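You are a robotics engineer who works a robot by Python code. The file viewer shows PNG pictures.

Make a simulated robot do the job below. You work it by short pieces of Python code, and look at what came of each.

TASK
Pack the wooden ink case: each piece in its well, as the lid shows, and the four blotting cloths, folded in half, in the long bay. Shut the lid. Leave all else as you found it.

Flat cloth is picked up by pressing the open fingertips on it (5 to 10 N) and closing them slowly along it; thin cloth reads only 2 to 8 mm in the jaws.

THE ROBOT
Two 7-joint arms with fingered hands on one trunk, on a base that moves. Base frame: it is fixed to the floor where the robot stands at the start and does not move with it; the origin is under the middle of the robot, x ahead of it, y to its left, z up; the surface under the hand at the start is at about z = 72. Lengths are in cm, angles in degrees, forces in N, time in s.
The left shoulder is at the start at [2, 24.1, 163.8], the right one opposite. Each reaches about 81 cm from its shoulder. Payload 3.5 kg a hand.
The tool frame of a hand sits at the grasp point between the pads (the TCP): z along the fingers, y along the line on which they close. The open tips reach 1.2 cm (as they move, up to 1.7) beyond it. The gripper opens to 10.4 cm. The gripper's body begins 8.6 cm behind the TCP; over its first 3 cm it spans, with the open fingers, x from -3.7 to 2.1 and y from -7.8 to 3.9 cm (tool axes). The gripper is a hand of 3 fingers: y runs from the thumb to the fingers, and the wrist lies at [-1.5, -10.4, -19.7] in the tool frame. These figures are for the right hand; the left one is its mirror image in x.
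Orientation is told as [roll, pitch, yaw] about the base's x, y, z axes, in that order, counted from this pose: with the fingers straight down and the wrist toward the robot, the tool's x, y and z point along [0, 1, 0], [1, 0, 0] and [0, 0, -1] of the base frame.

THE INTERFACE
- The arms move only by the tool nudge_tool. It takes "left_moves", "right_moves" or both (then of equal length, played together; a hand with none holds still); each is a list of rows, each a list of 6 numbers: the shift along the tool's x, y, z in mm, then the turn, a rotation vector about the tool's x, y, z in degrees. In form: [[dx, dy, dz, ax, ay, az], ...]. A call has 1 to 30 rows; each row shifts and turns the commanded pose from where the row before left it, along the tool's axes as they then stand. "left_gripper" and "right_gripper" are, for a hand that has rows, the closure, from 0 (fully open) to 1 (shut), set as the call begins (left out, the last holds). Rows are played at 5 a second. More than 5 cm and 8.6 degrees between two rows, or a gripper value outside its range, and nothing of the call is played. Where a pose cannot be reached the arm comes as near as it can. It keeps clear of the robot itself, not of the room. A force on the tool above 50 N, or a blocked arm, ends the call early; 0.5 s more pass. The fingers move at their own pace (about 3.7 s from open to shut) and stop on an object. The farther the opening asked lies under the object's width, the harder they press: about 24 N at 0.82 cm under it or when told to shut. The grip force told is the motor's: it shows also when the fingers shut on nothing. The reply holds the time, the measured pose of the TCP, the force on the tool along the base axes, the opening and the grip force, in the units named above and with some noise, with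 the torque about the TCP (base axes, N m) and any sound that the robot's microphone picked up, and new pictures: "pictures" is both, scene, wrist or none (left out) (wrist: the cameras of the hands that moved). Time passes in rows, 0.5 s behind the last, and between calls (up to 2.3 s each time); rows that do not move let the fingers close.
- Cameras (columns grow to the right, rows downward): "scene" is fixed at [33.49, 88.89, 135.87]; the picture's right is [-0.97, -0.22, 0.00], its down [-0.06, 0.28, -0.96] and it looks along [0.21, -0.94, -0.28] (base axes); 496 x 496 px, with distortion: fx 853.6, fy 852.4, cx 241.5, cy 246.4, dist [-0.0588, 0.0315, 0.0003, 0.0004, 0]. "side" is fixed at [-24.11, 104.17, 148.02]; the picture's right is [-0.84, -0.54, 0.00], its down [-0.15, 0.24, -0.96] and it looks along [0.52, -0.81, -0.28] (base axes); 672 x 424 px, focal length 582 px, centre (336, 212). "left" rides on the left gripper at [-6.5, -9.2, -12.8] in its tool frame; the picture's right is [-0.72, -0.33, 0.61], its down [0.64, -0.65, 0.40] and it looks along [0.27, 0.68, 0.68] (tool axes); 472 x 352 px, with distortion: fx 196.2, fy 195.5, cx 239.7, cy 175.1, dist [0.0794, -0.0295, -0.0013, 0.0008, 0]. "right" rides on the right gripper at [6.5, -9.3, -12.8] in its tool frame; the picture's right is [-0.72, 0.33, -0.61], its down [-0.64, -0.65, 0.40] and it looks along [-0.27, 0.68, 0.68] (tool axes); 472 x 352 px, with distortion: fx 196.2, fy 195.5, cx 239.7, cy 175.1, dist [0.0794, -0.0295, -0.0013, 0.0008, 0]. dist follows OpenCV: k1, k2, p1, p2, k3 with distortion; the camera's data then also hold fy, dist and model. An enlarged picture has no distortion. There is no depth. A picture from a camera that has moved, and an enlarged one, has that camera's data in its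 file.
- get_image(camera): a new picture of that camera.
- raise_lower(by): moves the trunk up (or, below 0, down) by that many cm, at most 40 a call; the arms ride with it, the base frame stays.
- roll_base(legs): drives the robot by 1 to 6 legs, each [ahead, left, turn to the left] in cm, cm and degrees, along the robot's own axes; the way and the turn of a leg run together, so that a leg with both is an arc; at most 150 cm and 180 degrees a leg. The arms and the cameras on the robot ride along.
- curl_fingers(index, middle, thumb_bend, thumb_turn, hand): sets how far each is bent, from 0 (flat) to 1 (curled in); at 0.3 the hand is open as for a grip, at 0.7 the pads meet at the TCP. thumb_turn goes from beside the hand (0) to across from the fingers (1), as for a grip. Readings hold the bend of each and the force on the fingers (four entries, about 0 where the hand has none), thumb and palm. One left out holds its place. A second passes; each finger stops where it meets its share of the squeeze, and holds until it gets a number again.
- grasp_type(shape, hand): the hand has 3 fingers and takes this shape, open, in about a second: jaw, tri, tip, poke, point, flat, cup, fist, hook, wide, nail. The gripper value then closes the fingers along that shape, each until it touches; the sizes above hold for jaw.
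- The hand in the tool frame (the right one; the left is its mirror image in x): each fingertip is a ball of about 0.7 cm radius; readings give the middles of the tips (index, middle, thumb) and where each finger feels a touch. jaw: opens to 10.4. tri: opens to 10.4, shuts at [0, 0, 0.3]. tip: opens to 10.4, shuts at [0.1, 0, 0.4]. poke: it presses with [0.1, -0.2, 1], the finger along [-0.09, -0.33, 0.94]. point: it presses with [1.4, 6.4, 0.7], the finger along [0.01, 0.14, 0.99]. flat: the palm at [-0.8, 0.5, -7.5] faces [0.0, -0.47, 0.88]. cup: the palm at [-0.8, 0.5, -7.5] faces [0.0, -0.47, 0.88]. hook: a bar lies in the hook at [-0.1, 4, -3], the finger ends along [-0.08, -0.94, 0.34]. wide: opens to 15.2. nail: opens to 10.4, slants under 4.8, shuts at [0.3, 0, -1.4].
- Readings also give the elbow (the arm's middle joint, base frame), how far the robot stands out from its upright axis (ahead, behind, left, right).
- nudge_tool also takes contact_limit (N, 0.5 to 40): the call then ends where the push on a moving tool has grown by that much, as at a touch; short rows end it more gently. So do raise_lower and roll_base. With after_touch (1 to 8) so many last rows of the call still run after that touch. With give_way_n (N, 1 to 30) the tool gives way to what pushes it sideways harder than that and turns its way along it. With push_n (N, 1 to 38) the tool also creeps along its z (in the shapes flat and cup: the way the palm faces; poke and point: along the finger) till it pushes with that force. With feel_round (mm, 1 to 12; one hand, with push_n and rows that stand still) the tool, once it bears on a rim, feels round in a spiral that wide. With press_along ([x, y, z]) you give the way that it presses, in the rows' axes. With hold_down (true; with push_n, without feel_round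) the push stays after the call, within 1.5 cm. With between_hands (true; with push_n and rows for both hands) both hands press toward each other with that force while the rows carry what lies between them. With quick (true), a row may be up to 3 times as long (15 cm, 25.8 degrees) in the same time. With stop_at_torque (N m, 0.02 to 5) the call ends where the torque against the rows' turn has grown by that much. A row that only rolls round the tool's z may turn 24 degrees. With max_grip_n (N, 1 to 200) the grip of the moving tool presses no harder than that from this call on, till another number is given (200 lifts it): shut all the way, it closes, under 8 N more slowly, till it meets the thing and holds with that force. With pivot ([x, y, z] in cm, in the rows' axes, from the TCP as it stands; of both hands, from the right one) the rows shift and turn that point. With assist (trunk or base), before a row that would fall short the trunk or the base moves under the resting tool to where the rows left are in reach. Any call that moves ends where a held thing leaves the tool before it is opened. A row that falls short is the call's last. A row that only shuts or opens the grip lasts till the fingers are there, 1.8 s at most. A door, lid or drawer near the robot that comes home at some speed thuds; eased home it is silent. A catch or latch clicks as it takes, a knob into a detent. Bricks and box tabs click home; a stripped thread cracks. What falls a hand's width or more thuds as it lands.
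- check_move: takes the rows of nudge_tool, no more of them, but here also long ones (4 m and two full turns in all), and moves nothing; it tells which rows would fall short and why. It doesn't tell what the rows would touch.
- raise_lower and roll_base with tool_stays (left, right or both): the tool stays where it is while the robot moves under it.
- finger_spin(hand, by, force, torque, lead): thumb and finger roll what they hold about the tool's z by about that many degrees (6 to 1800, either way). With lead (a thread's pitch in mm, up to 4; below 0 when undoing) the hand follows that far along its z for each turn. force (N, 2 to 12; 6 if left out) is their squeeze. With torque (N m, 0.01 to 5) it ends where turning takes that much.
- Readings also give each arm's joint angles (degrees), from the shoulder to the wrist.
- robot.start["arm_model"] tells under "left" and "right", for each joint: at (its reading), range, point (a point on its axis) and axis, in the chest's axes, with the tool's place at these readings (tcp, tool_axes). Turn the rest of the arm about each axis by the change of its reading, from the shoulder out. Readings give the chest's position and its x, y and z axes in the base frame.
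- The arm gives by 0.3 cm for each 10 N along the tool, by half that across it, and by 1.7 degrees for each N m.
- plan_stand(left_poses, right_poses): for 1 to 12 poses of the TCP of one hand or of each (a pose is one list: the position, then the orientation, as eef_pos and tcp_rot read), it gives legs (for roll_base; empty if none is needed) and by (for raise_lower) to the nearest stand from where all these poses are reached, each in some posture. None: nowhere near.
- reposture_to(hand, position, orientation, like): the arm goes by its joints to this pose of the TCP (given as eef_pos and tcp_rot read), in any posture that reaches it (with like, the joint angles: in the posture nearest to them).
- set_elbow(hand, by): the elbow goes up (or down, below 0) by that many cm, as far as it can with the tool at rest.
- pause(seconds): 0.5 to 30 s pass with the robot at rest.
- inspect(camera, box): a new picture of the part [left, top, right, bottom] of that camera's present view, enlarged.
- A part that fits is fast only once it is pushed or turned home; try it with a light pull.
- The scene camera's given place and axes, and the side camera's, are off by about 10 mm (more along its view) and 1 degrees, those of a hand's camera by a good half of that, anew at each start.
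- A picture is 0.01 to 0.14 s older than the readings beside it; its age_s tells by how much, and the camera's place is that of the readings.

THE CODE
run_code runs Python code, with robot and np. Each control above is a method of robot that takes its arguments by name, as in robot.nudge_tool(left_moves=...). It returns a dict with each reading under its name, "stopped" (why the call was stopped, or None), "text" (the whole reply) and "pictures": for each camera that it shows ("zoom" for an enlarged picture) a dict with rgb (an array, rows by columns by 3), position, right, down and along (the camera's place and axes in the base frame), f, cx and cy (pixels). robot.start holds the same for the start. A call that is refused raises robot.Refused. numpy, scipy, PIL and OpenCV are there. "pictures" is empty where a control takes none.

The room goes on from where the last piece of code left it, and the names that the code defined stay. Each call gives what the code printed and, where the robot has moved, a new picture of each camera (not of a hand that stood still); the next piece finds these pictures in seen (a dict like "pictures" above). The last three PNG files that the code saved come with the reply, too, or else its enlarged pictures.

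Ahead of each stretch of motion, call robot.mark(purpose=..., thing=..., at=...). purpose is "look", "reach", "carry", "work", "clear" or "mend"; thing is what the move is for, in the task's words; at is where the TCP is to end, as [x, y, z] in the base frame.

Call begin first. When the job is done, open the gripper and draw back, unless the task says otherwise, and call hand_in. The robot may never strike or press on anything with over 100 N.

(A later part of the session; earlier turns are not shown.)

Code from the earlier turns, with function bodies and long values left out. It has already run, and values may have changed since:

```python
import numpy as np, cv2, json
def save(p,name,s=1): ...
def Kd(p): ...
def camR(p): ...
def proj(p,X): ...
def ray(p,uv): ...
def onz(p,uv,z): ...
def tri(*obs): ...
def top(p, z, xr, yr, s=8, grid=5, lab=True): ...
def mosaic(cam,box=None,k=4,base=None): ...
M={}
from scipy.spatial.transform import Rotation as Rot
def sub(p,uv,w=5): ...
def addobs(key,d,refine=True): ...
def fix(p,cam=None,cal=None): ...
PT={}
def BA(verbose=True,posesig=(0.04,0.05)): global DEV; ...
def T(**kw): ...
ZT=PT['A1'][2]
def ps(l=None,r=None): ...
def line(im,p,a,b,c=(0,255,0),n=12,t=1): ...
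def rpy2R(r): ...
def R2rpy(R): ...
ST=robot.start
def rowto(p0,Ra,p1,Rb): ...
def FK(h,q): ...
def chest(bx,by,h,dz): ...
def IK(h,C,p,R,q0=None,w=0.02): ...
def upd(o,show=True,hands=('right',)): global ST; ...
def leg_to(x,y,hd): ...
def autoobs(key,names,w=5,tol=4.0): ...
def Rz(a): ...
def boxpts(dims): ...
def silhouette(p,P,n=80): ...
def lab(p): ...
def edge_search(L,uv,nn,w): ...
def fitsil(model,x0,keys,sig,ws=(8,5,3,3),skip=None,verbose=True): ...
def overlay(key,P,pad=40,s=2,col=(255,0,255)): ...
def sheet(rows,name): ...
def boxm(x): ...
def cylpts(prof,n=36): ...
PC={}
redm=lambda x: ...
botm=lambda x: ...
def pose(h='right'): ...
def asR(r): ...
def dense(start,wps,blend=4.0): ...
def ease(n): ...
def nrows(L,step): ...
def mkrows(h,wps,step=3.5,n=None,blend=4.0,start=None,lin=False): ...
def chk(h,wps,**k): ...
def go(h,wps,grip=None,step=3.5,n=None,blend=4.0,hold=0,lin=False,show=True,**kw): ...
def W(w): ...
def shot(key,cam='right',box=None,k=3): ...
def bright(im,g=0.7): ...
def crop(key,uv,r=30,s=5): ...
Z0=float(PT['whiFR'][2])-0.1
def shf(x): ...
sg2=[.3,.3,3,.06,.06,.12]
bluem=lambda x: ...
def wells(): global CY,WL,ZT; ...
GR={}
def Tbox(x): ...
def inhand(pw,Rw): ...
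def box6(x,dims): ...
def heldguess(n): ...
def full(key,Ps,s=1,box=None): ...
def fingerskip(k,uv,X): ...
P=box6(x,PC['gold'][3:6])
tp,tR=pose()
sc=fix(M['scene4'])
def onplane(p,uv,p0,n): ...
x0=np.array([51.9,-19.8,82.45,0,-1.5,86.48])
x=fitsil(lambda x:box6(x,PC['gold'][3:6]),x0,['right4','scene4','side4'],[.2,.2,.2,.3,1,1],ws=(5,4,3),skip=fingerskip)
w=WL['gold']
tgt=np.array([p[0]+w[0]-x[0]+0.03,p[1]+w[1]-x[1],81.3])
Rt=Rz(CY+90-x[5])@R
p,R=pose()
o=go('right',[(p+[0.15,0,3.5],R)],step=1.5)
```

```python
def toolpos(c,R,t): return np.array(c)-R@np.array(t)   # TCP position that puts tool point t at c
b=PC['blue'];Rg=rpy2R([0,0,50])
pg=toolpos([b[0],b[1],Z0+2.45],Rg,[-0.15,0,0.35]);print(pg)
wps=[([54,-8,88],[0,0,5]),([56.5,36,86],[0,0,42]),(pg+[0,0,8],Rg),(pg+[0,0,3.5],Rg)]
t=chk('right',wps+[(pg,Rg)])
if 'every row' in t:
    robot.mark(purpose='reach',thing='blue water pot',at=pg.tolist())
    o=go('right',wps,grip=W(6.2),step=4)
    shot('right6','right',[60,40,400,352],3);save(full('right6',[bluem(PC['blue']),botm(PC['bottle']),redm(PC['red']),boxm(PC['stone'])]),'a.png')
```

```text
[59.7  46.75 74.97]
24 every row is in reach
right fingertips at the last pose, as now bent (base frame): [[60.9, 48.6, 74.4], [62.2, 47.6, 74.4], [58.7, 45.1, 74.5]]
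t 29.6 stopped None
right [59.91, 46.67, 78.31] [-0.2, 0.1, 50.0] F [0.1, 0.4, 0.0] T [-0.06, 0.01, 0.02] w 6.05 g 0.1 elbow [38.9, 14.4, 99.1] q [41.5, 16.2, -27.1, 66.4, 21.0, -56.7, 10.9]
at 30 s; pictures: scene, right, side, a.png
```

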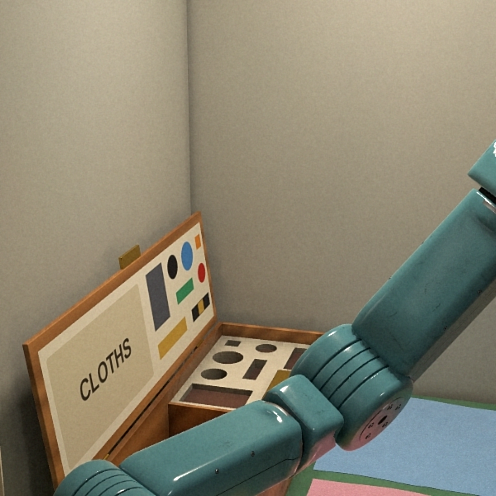

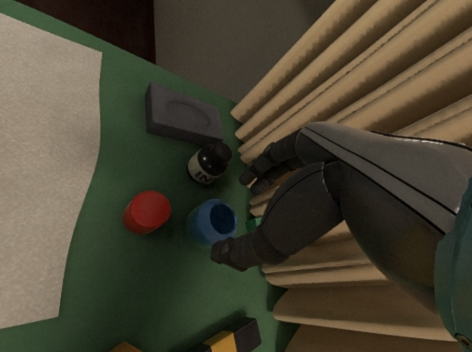

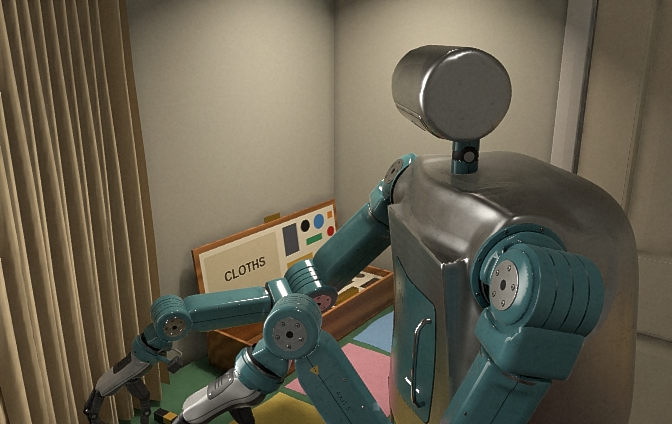

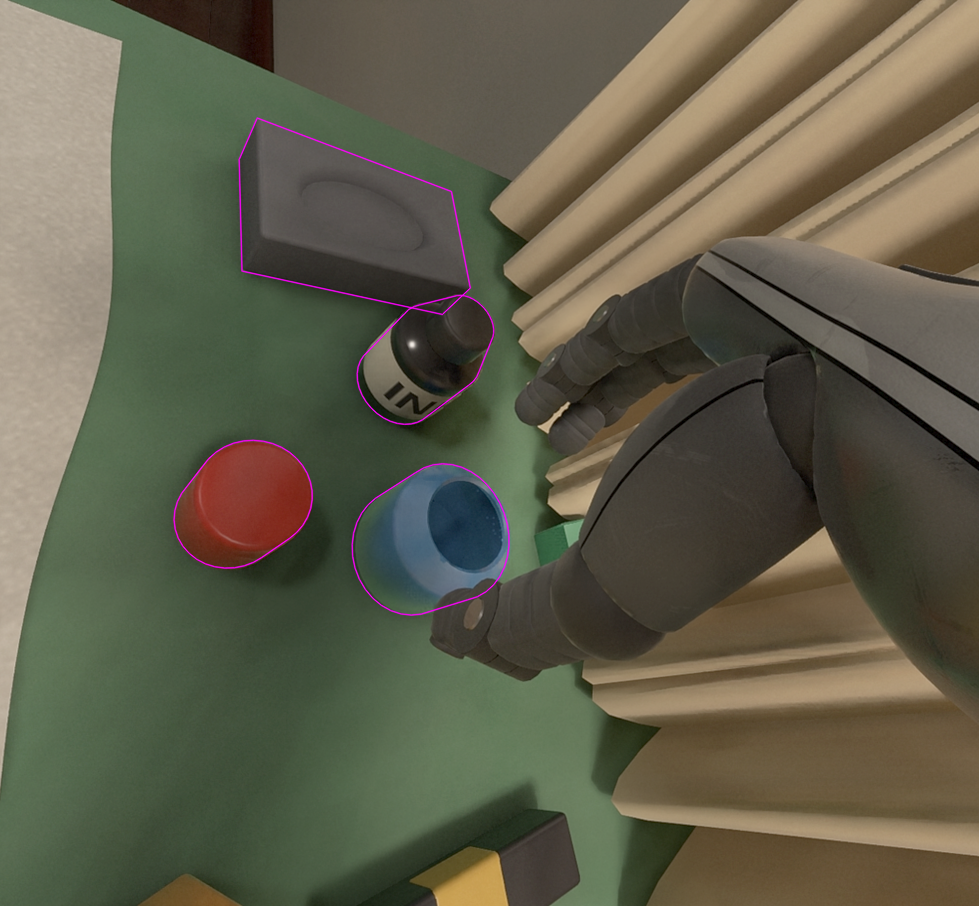

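```python
def tips(o=None,h='right'):
    o=o or ST;print(o[h+'_fingertips'],o[h+'_finger forces'],o.get(h+'_touch'),o[h+'_bend'])
def close(h='right',n=14,**k):
    o=robot.nudge_tool(**{h+'_moves':[[0]*6],h+'_gripper':1.0},max_grip_n=n,**k);upd(o,True,(h,));tips(o,h);return o
o=go('right',[(pg,Rg)],step=1.2,contact_limit=8)
if not o['stopped']:
    close(n=14)
    GR['blue']=inhand(np.array([b[0],b[1],Z0]),np.eye(3));print(GR['blue'][0])
    w=WL['blue'];Rp=rpy2R([0,0,CY-65])
    pp=toolpos([w[0],w[1],ZT],Rp,GR['blue'][0]);print(pp)
    p,R=pose()
    wps=[(p+[-1,-1,11],R),([56,15,88],[0,0,10]),([57,-12,88],[0,0,-35]),(pp+[-1.5,1.5,4.5],Rp),(pp+[0,0,1.2],Rp)]
    t=chk('right',wps+[(pp-[0,0,1.8],Rp)])
```

```text
t 31.4 stopped None
right [59.67, 46.67, 74.97] [-0.2, 0.1, 50.0] F [0.1, 0.5, 0.0] T [-0.07, 0.01, 0.01] w 6.05 g 0.2 elbow [38.2, 15.1, 98.8] q [41.1, 14.4, -27.7, 59.8, 20.3, -50.5, 9.9]
t 33.2 stopped None
right [59.68, 46.7, 75.0] [-0.2, 0.1, 50.0] F [0.4, 0.8, 0.0] T [-0.1, 0.03, 0.01] w 3.81 g 13.9 elbow [38.2, 15.1, 98.8] q [41.1, 14.4, -27.6, 59.8, 20.3, -50.5, 9.9]
[[0.74, 2.46, 0.52], [-0.99, 2.54, 0.41], [-0.06, -2.81, 0.31]] [7.5, 4.7, 0.0, 0.0, 13.1, 0.0] [[0.5, 2.11, 0.43], [-0.94, 2.26, 0.4], [0.07, -2.28, 0.35]] [0.56, 0.56, 0.55, 1.0]
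[-0.13  0.05  2.83]
[ 61.71 -30.58  82.88]
29 every row is in reach
right fingertips at the last pose, as now bent (base frame): [[63.1, -32.7, 80.4], [61.4, -33.4, 80.4], [60.5, -28.0, 80.5]]
at 33 s; pictures: scene, right, side
```

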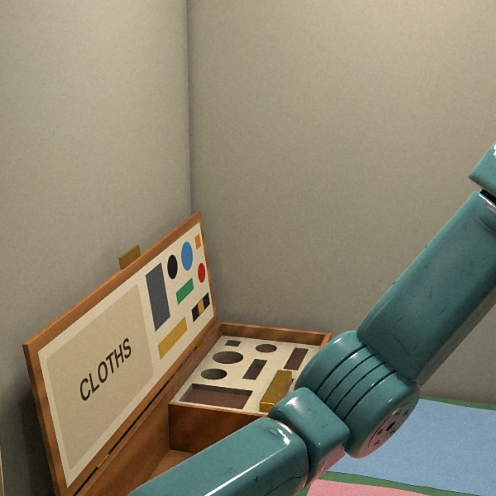

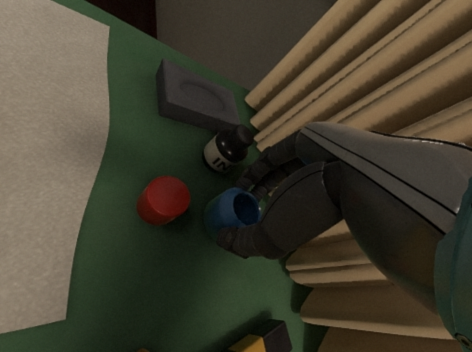

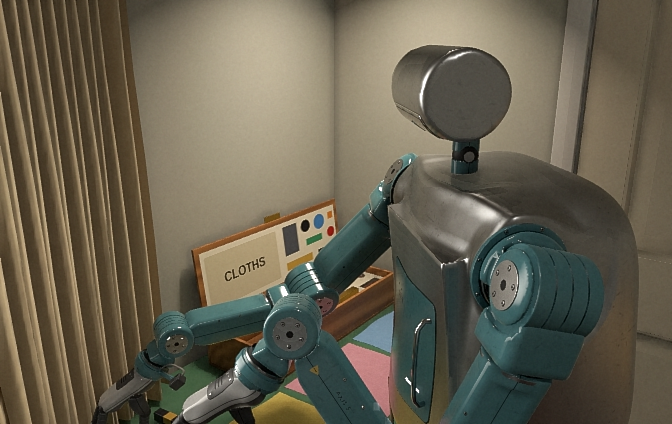

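```python
wps[-1]=(pp+[-0.2,0,1.0],Rp)
robot.mark(purpose='carry',thing='blue water pot',at=(pp-[0,0,1.7]).tolist())
o=go('right',wps,step=3.6);tips()
shot('right7','right',[120,80,340,330],4);shot('scene7','scene',[170,250,340,420],5)
print(autoobs('right7',['A1','A2','A3','A4','C1','C4','G1','G2','G3','G4','L3','L4'],tol=0))
def cyl6(x,prof): return cylpts(prof)@Rot.from_euler('xy',x[3:5],degrees=True).as_matrix().T+x[:3]
bp=[(2.28,0.05),(2.28,2.99),(1.47,3.72)]
tp,tR=pose();x0=np.concatenate([tp+tR@GR['blue'][0],[0,0]]);print(x0)
P=cyl6(x0,bp);WP=cylpts([(2.43,0)])+WL['blue']
save(full('right7',[P,WP]),'a.png');save(full('scene7',[P,WP]),'b.png')
```

```text
t 39.1 stopped None
right [61.36, -30.56, 83.57] [-0.2, 0.3, -68.7] F [0.0, 0.3, -0.7] T [-0.06, -0.02, 0.0] w 3.77 g 14.1 elbow [29.3, -13.9, 101.9] q [-17.5, 41.1, 60.3, 74.9, 10.2, -77.4, 58.4]
[[0.51, 2.55, 0.43], [-0.99, 2.54, 0.41], [-0.06, -2.81, 0.31]] [9.3, 5.6, 0.0, 0.0, 13.9, 0.1] [[0.39, 2.07, 0.47], [-0.86, 1.97, 0.4], [0.01, -2.23, 0.28]] [0.56, 0.56, 0.55, 1.0]
{'C1': ([256.0, 902.0], [0.7, -0.6]), 'G2': ([275.0, 245.0], [2.6, 0.0]), 'G3': ([225.0, 330.0], [1.6, 0.2])}
[ 61.25 -30.64  80.74   0.     0.  ]
at 39 s; pictures: scene, right, side, a.png, b.png
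```

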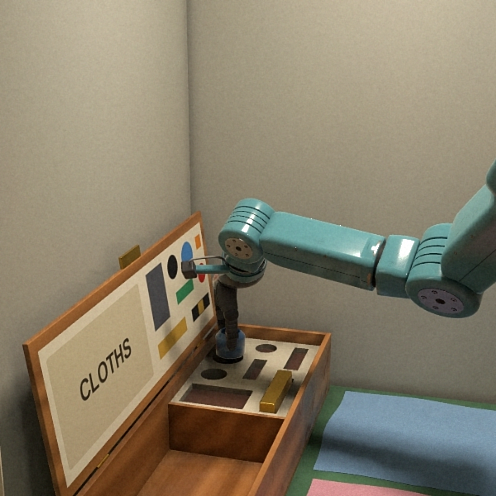

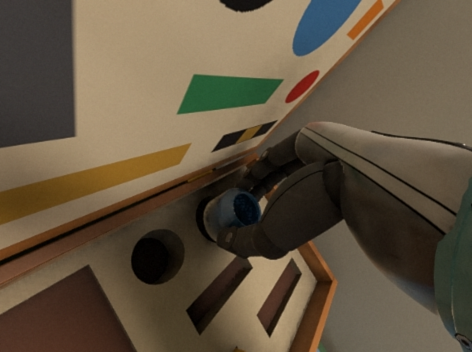

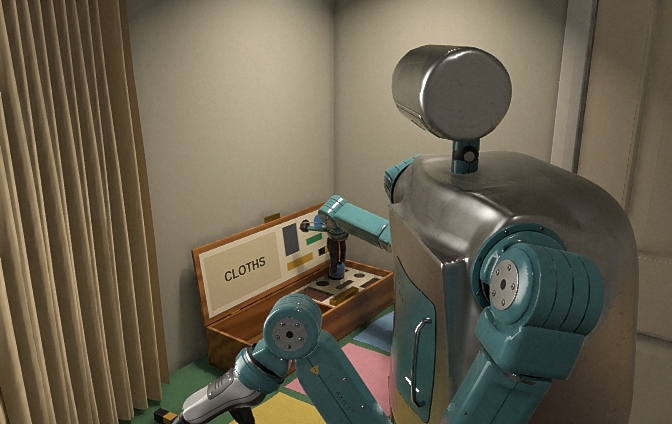

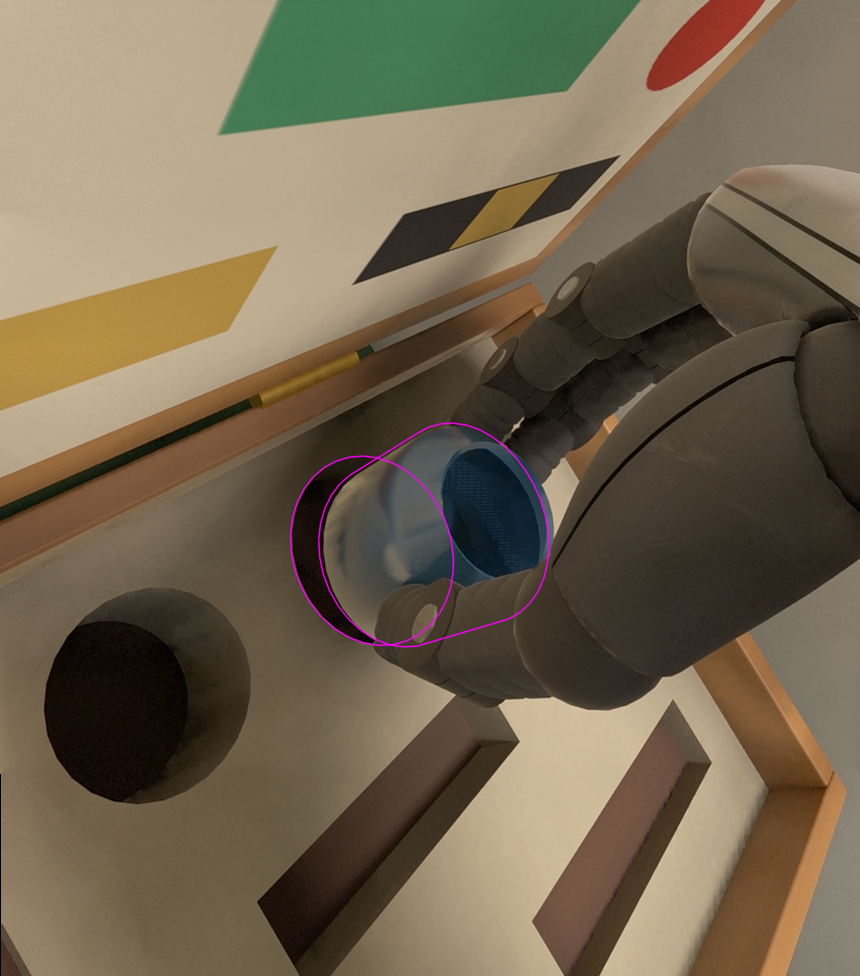

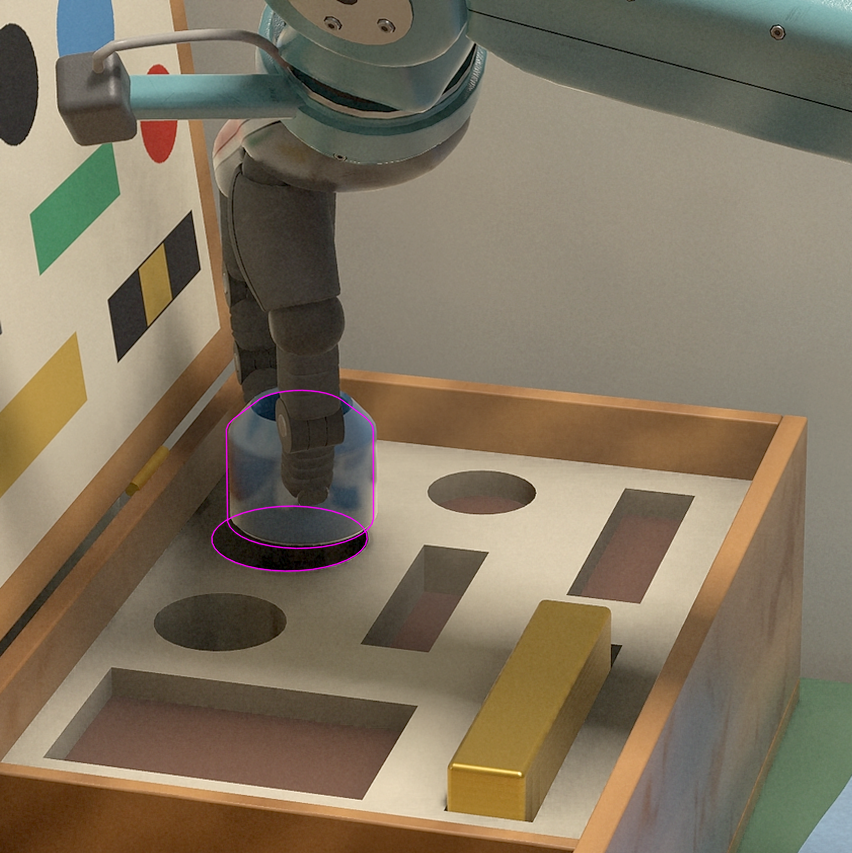

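```python
def skipc(k,uv,X):
    tp,tR=pose();t=tR.T@(X-tp)
    return k.startswith('right') and (t[0]<0.9 and t[2]>-0.5 or t[1]<-1.2)
x=fitsil(lambda x:cyl6(x,bp),x0,['right7','scene7'],[.1,.1,.1,.2,.2],ws=(6,4,3),skip=skipc)
p,R=pose();w=WL['blue']
tgt=p+[w[0]-x[0],w[1]-x[1],ZT-1.6-x[2]];print(tgt)
o=go('right',[(tgt+[0,0,2.0],R),(tgt,R)],step=0.5,contact_limit=4,lin=True,blend=0.2);tips()
shot('scene5','scene',[180,300,290,410],5);save(bright(M['scene5']['rgb']),'a.png')
```

```text
[ 61.18 -30.69  80.82  -0.06   0.04] n [23, 67] med 0.41
[ 61.79 -30.55  81.2 ]
t 40.7 stopped None
right [61.76, -30.6, 81.21] [-0.1, 0.2, -68.7] F [0.2, 0.2, 0.0] T [0.0, 0.04, -0.02] w 3.77 g 14.4 elbow [29.9, -13.3, 101.5] q [-15.3, 41.0, 57.7, 70.2, 8.8, -73.1, 59.3]
[[0.51, 2.55, 0.43], [-0.99, 2.54, 0.41], [-0.06, -2.81, 0.31]] [9.2, 5.6, 0.0, 0.0, 14.0, 0.0] [[0.45, 2.06, 0.38], [-0.83, 2.16, 0.54], [-0.06, -2.23, 0.37]] [0.56, 0.56, 0.55, 1.0]
at 41 s; pictures: scene, right, side, a.png
```

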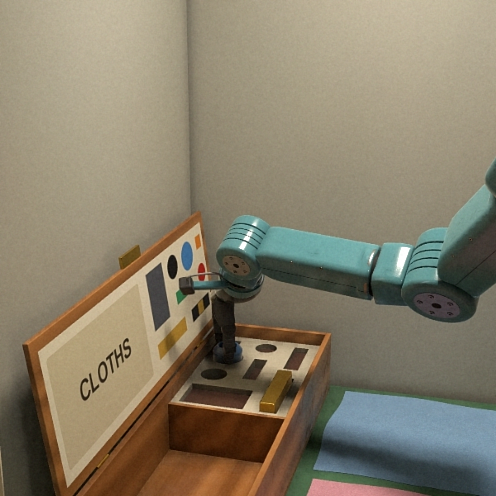

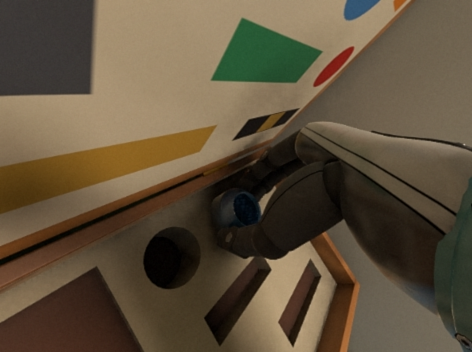

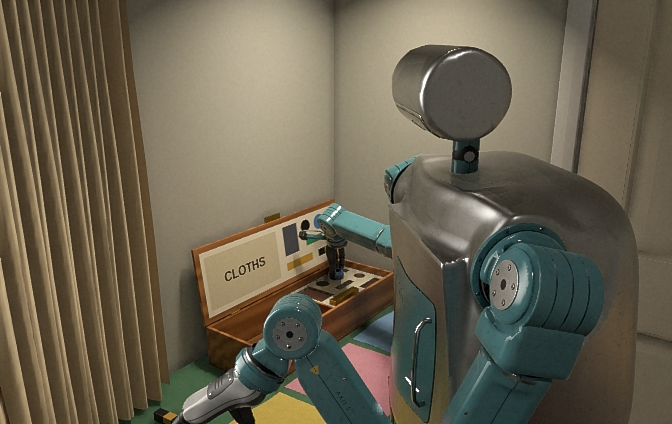

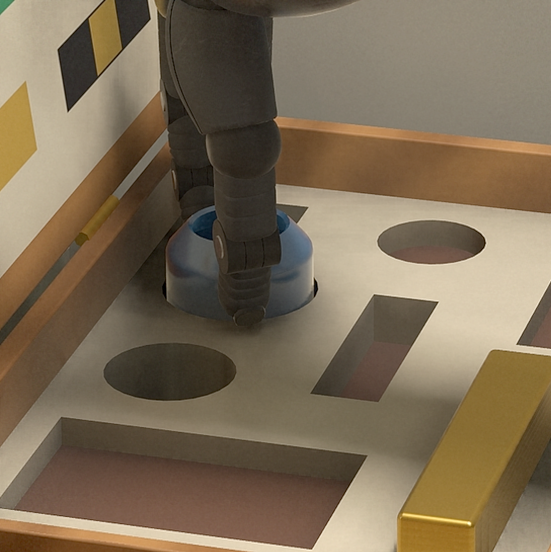

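```python
p,R=pose()
robot.mark(purpose='clear',thing='blue water pot',at=(p+[-1,0.5,5]).tolist())
o=robot.nudge_tool(right_moves=[[0]*6]*2+mkrows('right',[(p+[0,0,2.2],R),(p+[-2,1,5.5],R)],step=2),right_gripper=W(4.9),max_grip_n=14);upd(o)
s_=PC['seal'];Rg=rpy2R([-10,-8,s_[2]])
pg=toolpos([s_[0],s_[1],Z0+s_[5]-0.8],Rg,[0.1,0,0.38]);print(pg)
wps=[([56,-12,88],[0,0,-35]),([54,20,87],[-5,-4,0]),(pg+[0,0,6],Rg)]
t=chk('right',wps+[(pg,Rg)])
if 'every row' in t:
    robot.mark(purpose='reach',thing='orange seal',at=pg.tolist())
    o=go('right',wps,step=4.2)
    o=robot.grasp_type(shape='tip',hand='right');upd(o);tips()
```

```text
t 43.5 stopped None
right [59.73, -29.6, 86.66] [-0.1, 0.2, -68.6] F [-0.3, -0.2, -0.1] T [0.03, -0.06, 0.02] w 4.83 g 0.0 elbow [27.5, -14.7, 102.0] q [-21.4, 39.2, 63.8, 84.9, 11.7, -84.2, 58.4]
[51.62 38.43 76.86]
24 every row is in reach
right fingertips at the last pose, as now bent (base frame): [[54.7, 39.8, 77.0], [55.2, 38.2, 77.3], [48.7, 37.6, 76.3]]
t 47.9 stopped None
right [51.79, 38.52, 82.97] [-10.0, -8.1, 14.5] F [-0.4, 0.3, -0.5] T [-0.05, -0.12, -0.04] w 4.83 g 0.0 elbow [32.2, 10.7, 94.2] q [24.5, 13.2, -32.3, 102.1, -22.5, -93.2, 52.1]
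t 48.8 stopped None
right [51.8, 38.48, 82.96] [-9.9, -8.1, 14.4] F [-0.2, 0.0, -0.6] T [0.0, -0.11, -0.02] w 9.38 g 0.1 elbow [32.2, 10.7, 94.2] q [24.4, 13.3, -32.3, 102.1, -22.5, -93.2, 52.2]
[[0.09, 5.84, 0.19], [-0.93, -0.38, -4.14], [0.04, -5.93, 0.15]] [0.0, 0.1, 0.1, 0.0, 0.0, 0.0] None [0.31, 0.9, 0.32, 1.0]
at 49 s; pictures: scene, right, side
```

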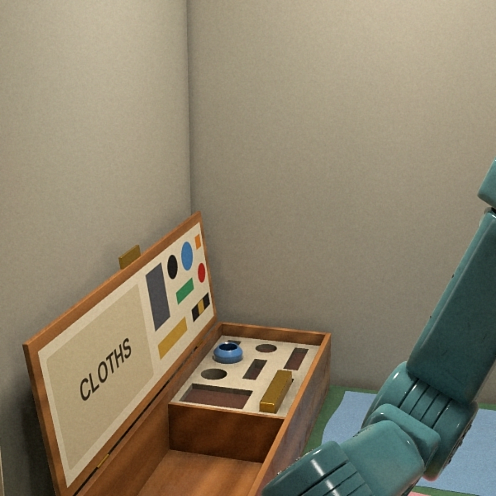

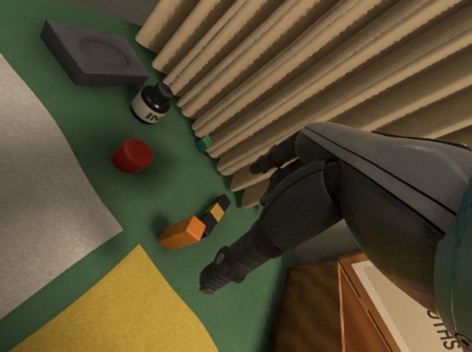

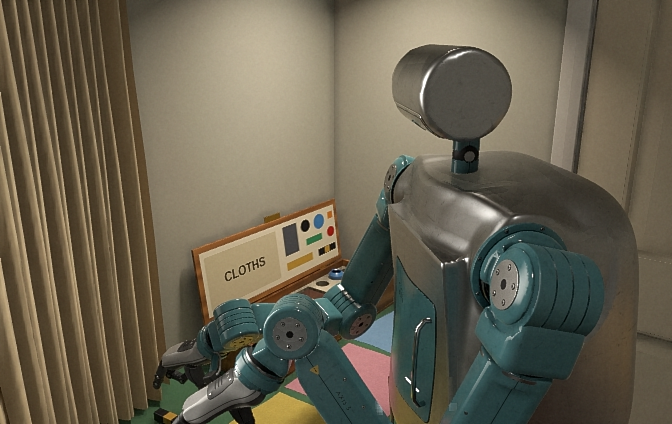

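```python
shot('right8','right',[60,110,260,300],4)
print(autoobs('right8',['whiFR','yelFL'],tol=5))
PC['seal']=fitsil(boxm,PC['seal'],['right1','right2','right8'],sg2)
s_=PC['seal'];Rg=rpy2R([-10,-8,s_[2]])
pg=toolpos([s_[0],s_[1],Z0+s_[5]-0.8],Rg,[0.07,0,0.33]);print(pg)
o=go('right',[(pg,Rg)],grip=W(3.6),n=8,contact_limit=8);tips()
if not o['stopped']:
    close(n=10)
    GR['seal']=inhand(*Tbox(s_));print(GR['seal'])
    shot('right9','right',[150,130,300,290],5);save(full('right9',[boxm(s_)]),'a.png')
```

```text
{'whiFR': ([236.0, 472.0], [-1.0, 1.5]), 'yelFL': ([296.0, 526.0], [-1.0, 1.7])}
[51.63 38.46 13.98  1.87  1.9   5.14] n [80, 80, 79] med 0.24
[51.59 38.44 76.85]
t 52.0 stopped None
right [51.62, 38.45, 76.8] [-9.9, -8.1, 14.4] F [-0.4, 0.3, -0.3] T [-0.06, -0.09, -0.03] w 3.64 g 0.1 elbow [31.1, 10.1, 93.7] q [22.0, 12.9, -34.4, 92.4, -24.6, -83.7, 59.0]
[[-0.03, 2.53, 0.37], [-0.93, -0.38, -4.63], [-0.08, -2.57, 0.27]] [0.0, 0.0, 0.0, 0.1, 0.0, 0.0] None [0.56, 0.93, 0.56, 1.0]
t 53.8 stopped None
right [51.63, 38.45, 76.84] [-9.9, -8.1, 14.4] F [-0.5, 0.5, -0.2] T [-0.08, -0.09, -0.05] w 1.7 g 9.9 elbow [31.1, 10.1, 93.7] q [22.0, 12.9, -34.4, 92.5, -24.6, -83.7, 59.0]
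[[0.05, 1.44, 0.39], [-0.91, -0.27, -5.17], [0.03, -1.54, 0.31]] [9.1, 0.0, 0.0, 0.1, 9.1, 0.1] [[-0.01, 1.02, 0.34], None, [-0.04, -0.98, 0.28]] [0.64, 0.96, 0.64, 1.0]
(array([ 0.37, -0.29,  2.05]), array([[ 0.02,  0.99, -0.17],
       [ 0.99,  0.01,  0.14],
       [ 0.14, -0.17, -0.98]]))
at 54 s; pictures: scene, right, side, a.png
```

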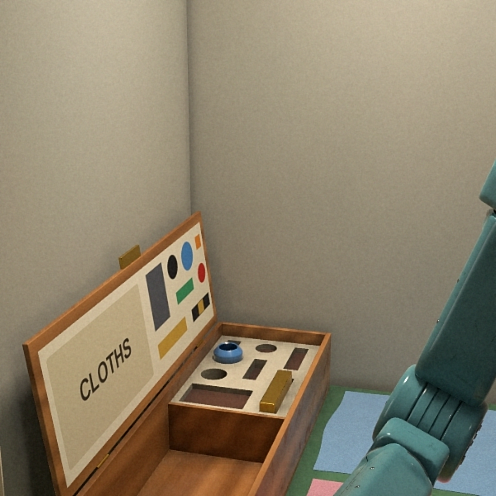

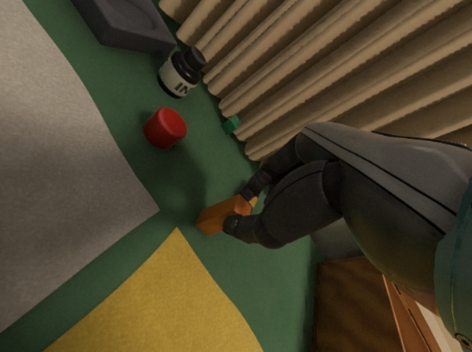

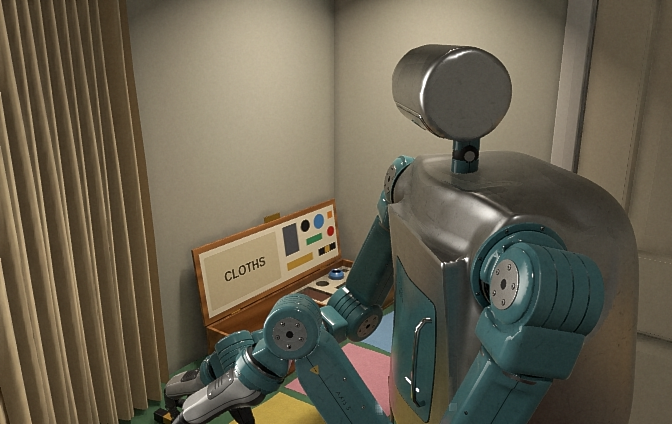

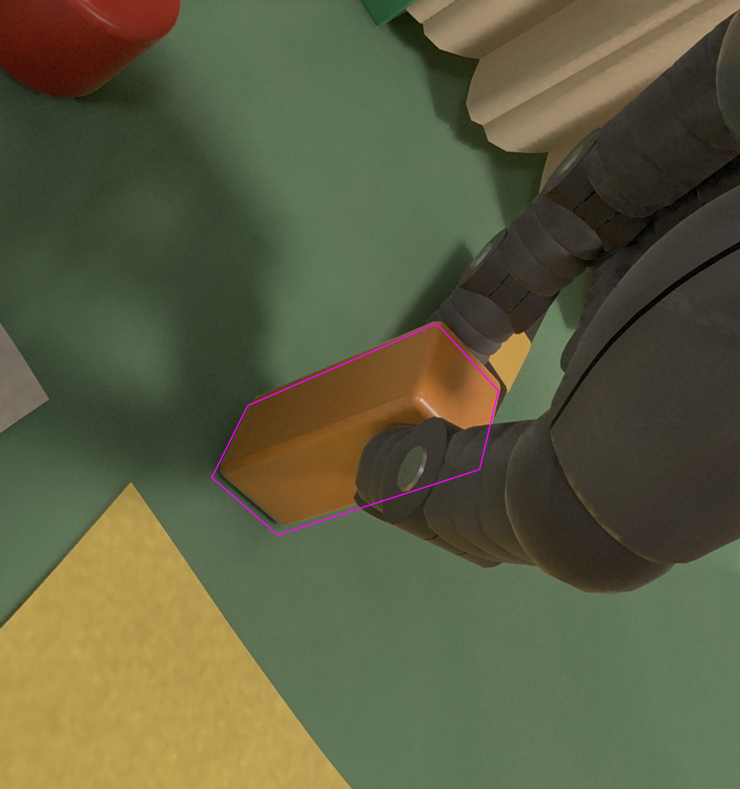

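```python
w=WL['seal'];Rp=Rz(CY)@GR['seal'][1].T
pp=toolpos([w[0],w[1],ZT+s_[5]/2],Rp,GR['seal'][0]);print(pp,R2rpy(Rp))
p,R=pose()
wps=[(p+[1,-1,12],R),([56,10,89.5],[-10,-8,0]),([56.5,-28,89],Rp),(pp+[-1.6,1.0,1.2],Rp)]
t=chk('right',wps+[(pp+[0,0,.5],Rp),(pp-[0,0,2.2],Rp)])
if 'every row' in t:
    robot.mark(purpose='carry',thing='orange seal',at=(pp-[0,0,2.1]).tolist())
    o=go('right',wps,step=3.5);tips()
    shot('right10','right',[120,80,360,330],4);shot('scene10','scene',[180,190,400,400],4);shot('side10','side',[300,200,410,310],6)
    x0=heldguess('seal');P=box6(x0,s_[3:6]);print(x0)
    save(full('right10',[P]),'a.png');save(full('scene10',[P]),'b.png');save(full('side10',[P]),'c.png')
```

```text
[ 62.04 -36.23  84.72] [-9.9  -8.1  -3.14]
29 every row is in reach
right fingertips at the last pose, as now bent (base frame): [[63.2, -36.4, 82.5], [60.7, -36.2, 87.9], [60.3, -36.3, 82.2]]
t 59.7 stopped None
right [60.12, -35.33, 86.16] [-10.5, -8.1, -3.2] F [-0.4, 0.6, -1.0] T [-0.08, -0.09, -0.04] w 1.7 g 9.6 elbow [22.5, -19.8, 108.0] q [-45.8, 40.0, 69.1, 69.1, 70.4, -39.2, -25.8]
[[0.05, 1.44, 0.39], [-0.87, -0.27, -5.98], [0.03, -1.54, 0.31]] [9.1, 0.1, 0.1, 0.0, 9.0, 0.0] [[-0.03, 0.98, 0.32], None, [0.02, -0.99, 0.31]] [0.64, 1.0, 0.64, 1.0]
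[ 60.12 -35.34  84.06  -0.59  -0.    -3.71]
at 60 s; pictures: scene, right, side, a.png, b.png, c.png
```

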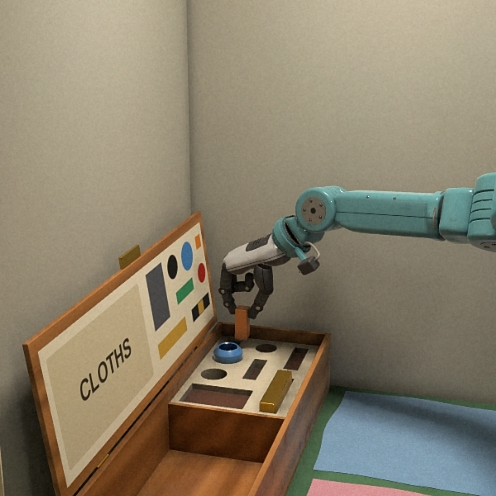

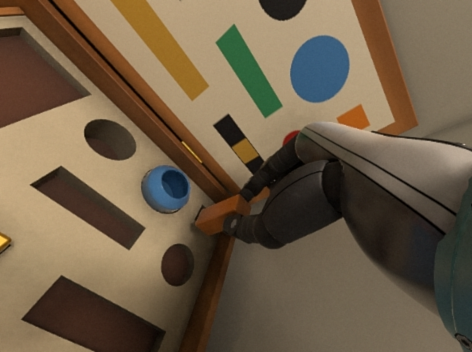

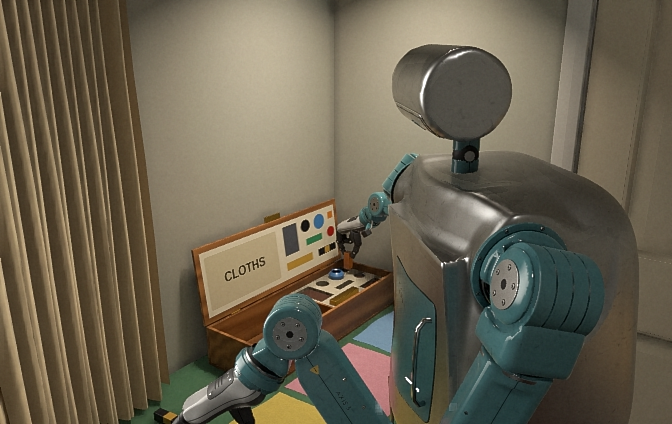

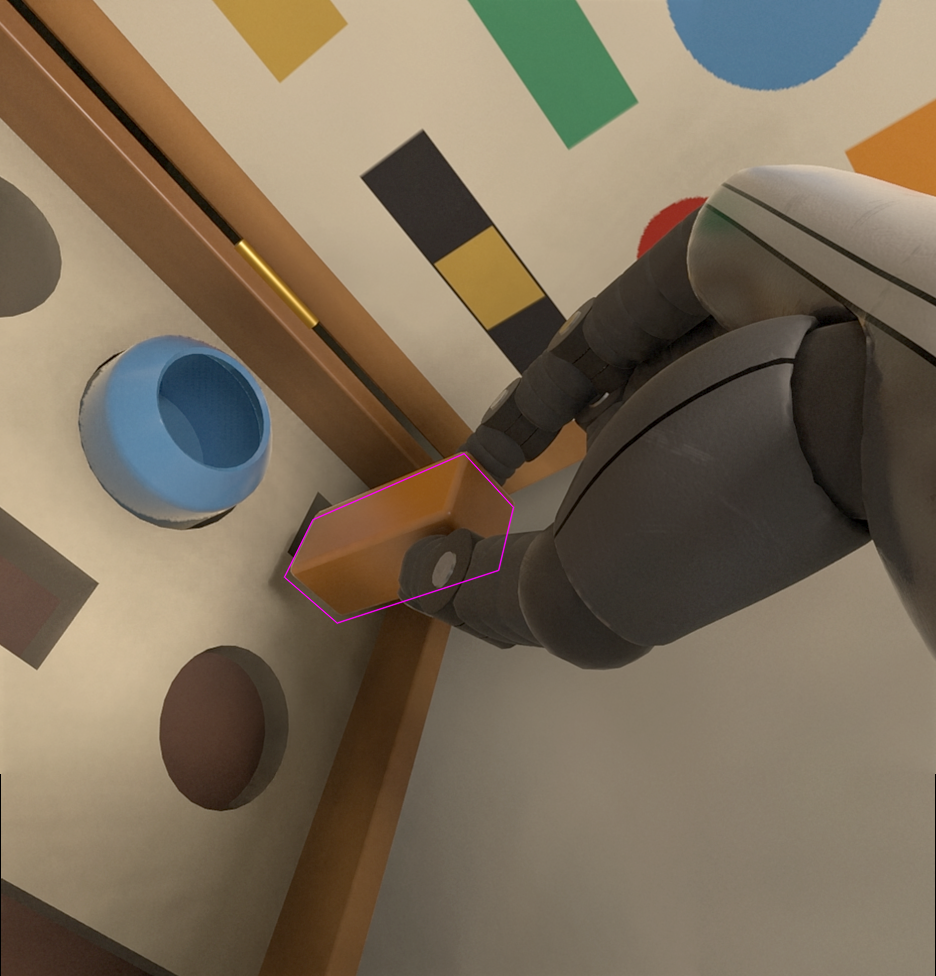

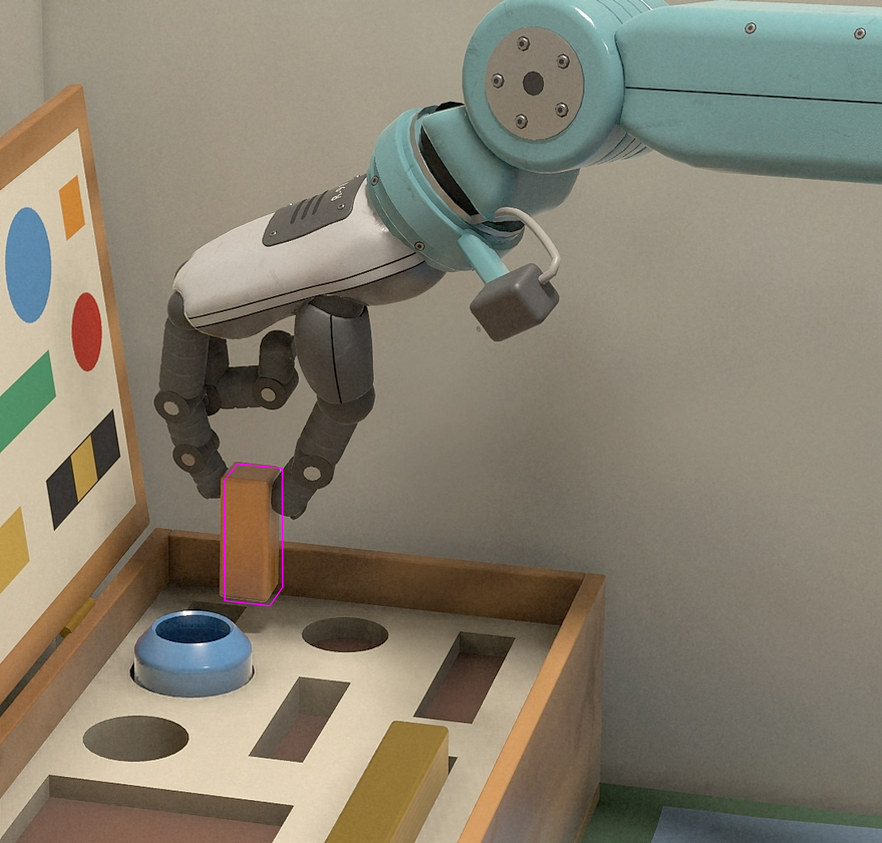

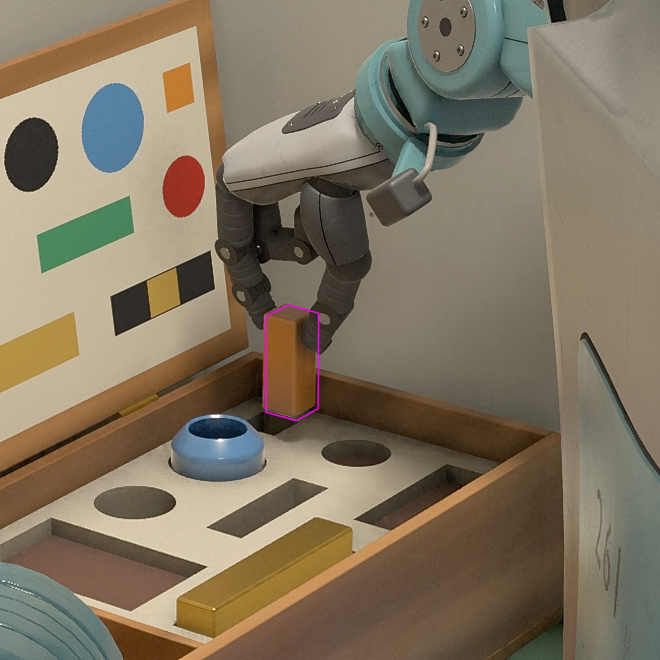

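```python
print(autoobs('right10',['C2','C3','G2','G3','E1'],tol=6))
print(autoobs('right7',['C1','C2','C3','G2','G3','D1','D2','D3'],tol=6))
s=BA();wells();w=WL['seal']
def skips(k,uv,X):
    tp,tR=pose()
    return X[2]>tp[2]-1.6 and not k.startswith('right') and X[2]<tp[2]+.35 or (k.startswith('right') and (tR.T@(X-tp))[1]<-0.6 and X[2]>tp[2]-3.4)
x=fitsil(lambda x:box6(x,s_[3:6]),x0+[.1,0,.05,0,0,0],['right10','scene10','side10'],[.2,.2,.2,2,2,2],ws=(6,4,3),skip=skips)
P=box6(x,s_[3:6]);sheet([[overlay(k,P,25,2.5) for k in ['right10','scene10','side10']]],'a.png')
tp,tR=pose();sc=fix(M['scene10'])
U=Rz(CY)[:,0]
def lidgap(X): # distance to the lid's inner face along u
    a=PT['P3'];return (a-X)@U+(X[2]-a[2])*((PT['P2']-a)@U)/(PT['P2'][2]-a[2])
for n,uv in [('PIP',(154,408)),('DIP',(172,459)),('tip',(196,490)),('MCP',(173,285))]:
    X=onplane(sc,uv,tp+tR@[.5,0,0],tR[:,0]);X2=X+[w[0]-x[0],w[1]-x[1],ZT-2.1+2.57-x[2]];print(n,tR.T@(X-tp),X2,'gap %.2f'%lidgap(X2),'u %.2f'%((X2-w)@U))
```

```text
{'C2': ([101.0, 581.0], [-2.5, 2.1]), 'C3': ([39.0, 666.0], [-2.9, 3.7]), 'G2': ([349.0, 21.0], [-1.2, 1.9]), 'G3': ([281.0, 81.0], [-1.6, 1.8]), 'E1': ([320.0, 490.0], [-2.4, 1.1])}
{'C1': ([256.0, 902.0], [0.7, -0.6]), 'C2': ([477.0, 672.0], [-0.0, -0.0]), 'C3': ([518.0, 742.0], [1.2, -1.2]), 'G2': ([275.0, 245.0], [2.6, 0.0]), 'G3': ([225.0, 330.0], [1.6, 0.2]), 'D1': ([531.0, 921.0], [0.0, -0.2]), 'D2': ([673.0, 700.0], [-0.2, -0.9]), 'D3': ([711.0, 763.0], [0.4, -1.1])}
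left0 24 rms 0.22 [] [-0.   -0.    0.01  0.02 -0.01 -0.  ]
left1 3 rms 0.18 [] [ 0.    0.    0.   -0.    0.    0.01]
left2 2 rms 0.29 [] [ 0.01  0.   -0.   -0.01  0.01 -0.  ]
right0 33 rms 0.16 [] [ 0.    0.03 -0.   -0.03 -0.01  0.01]
right1 7 rms 0.17 [] [-0.01  0.    0.   -0.   -0.01  0.01]
right10 5 rms 0.20 [] [ 0.01 -0.02  0.01  0.01  0.01 -0.01]
right2 4 rms 0.20 [] [-0.    0.    0.   -0.01  0.    0.03]
right3 5 rms 0.16 [] [-0.   -0.    0.    0.    0.    0.01]
right4 12 rms 0.18 [] [-0.    0.   -0.01  0.02 -0.   -0.04]
right7 7 rms 0.27 [] [-0.    0.   -0.01 -0.01  0.   -0.  ]
right8 2 rms 0.08 [] [ 0.   -0.01  0.    0.01  0.    0.  ]
scene0 35 rms 0.20 [] []
side0 30 rms 0.48 [] []
left [0.35 0.23 0.42 0.39 0.09 0.12] +- [0.12 0.1  0.12 0.08 0.09 0.07]
right [-0.17  0.15 -0.79 -0.03  0.28  0.48] +- [0.11 0.07 0.11 0.06 0.05 0.04]
scene [ 0.34  0.06  0.35 -0.61  0.48  0.31] +- [0.14 0.17 0.1  0.04 0.06 0.06]
side [ 0.33 -0.64 -0.17 -0.48  0.01 -0.14] +- [0.19 0.23 0.13 0.06 0.06 0.06]
tray z, table z [79.92 72.15] [0.16 0.16] A1 sd [0.05 0.04 0.16]
CY -3.57 {'stone': [60.17, -17.6, 79.92], 'gold': [51.82, -19.79, 79.92], 'green': [56.55, -27.4, 79.92], 'stick': [51.03, -32.46, 79.92], 'seal': [62.01, -36.24, 79.92], 'bottle': [62.27, -24.43, 79.92], 'blue': [61.59, -30.7, 79.92], 'red': [56.39, -35.39, 79.92]}
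[ 60.24 -35.34  84.04  -0.84  -1.5   -3.91] n [59, 62, 61] med 0.29
PIP [ 0.5   4.15 -2.71] [ 65.68 -35.46  85.64] gap 0.51 u 3.62
DIP [ 0.5   3.23 -0.54] [ 65.06 -35.82  83.4 ] gap 0.79 u 3.02
tip [0.5  2.14 0.64] [ 64.13 -35.99  82.1 ] gap 1.53 u 2.10
MCP [ 0.5   3.79 -8.44] [ 64.6  -34.35  91.17] gap 2.44 u 2.46
at 60 s; pictures: a.png
```

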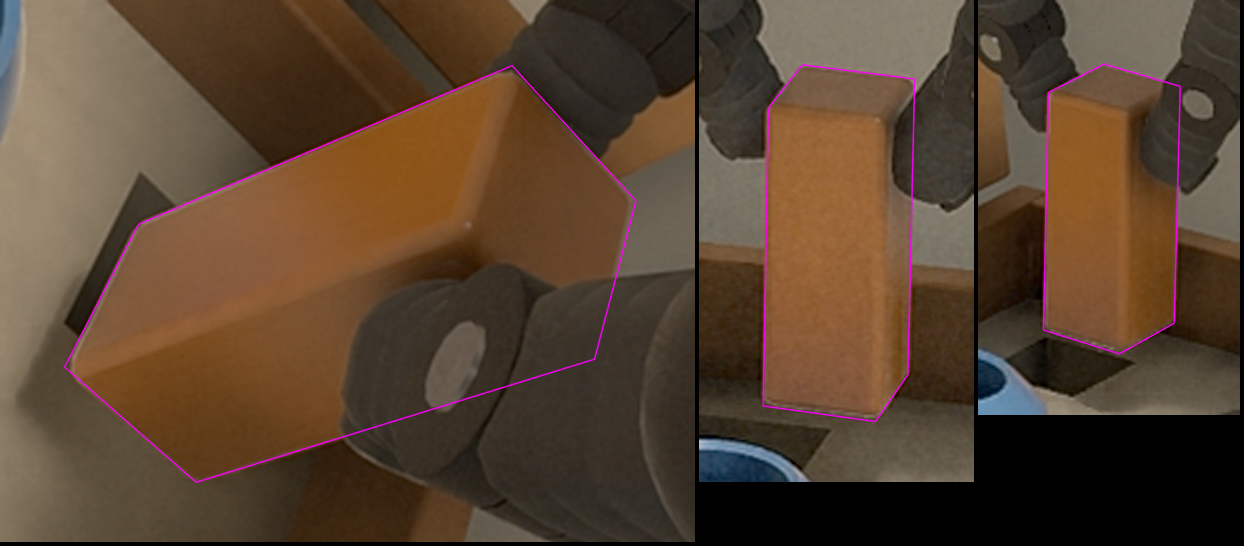

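```python
Z0=float(PT['whiFR'][2])-0.1
def setgr(n,x): GR[n]=inhand(np.array(x[:3]),Rot.from_euler('xyz',x[3:6],degrees=True).as_matrix())
setgr('seal',x)
Ro=Rot.from_euler('xyz',[0,-0.5,CY],degrees=True).as_matrix();Rp=Ro@GR['seal'][1].T
pp=toolpos([w[0],w[1],ZT+s_[5]/2],Rp,GR['seal'][0]);print(pp,R2rpy(Rp))
o=go('right',[(pp+[0,0,0.9],Rp),(pp+[0,0,0.2],Rp),(pp-[0,0,2.1],Rp)],step=0.45,contact_limit=3.5,lin=True,blend=0.3);tips()
shot('scene5','scene',[190,280,300,390],5);save(bright(M['scene5']['rgb']),'a.png')
```

```text
[ 61.93 -36.27  84.61] [-9.64 -7.11 -2.96]
t 62.5 stopped None
right [61.96, -36.16, 82.51] [-9.2, -7.3, -3.1] F [-0.3, -0.1, -1.1] T [-0.01, -0.12, 0.02] w 1.7 g 9.9 elbow [26.6, -18.5, 106.9] q [-36.8, 45.3, 64.4, 53.5, 76.7, -37.6, -38.3]
[[0.05, 1.44, 0.39], [-0.87, -0.27, -5.98], [0.03, -1.54, 0.31]] [9.0, 0.0, 0.1, 0.0, 9.0, 0.1] [[-0.03, 1.0, 0.3], None, [0.01, -0.97, 0.3]] [0.64, 1.0, 0.64, 1.0]
at 62 s; pictures: scene, right, side, a.png
```

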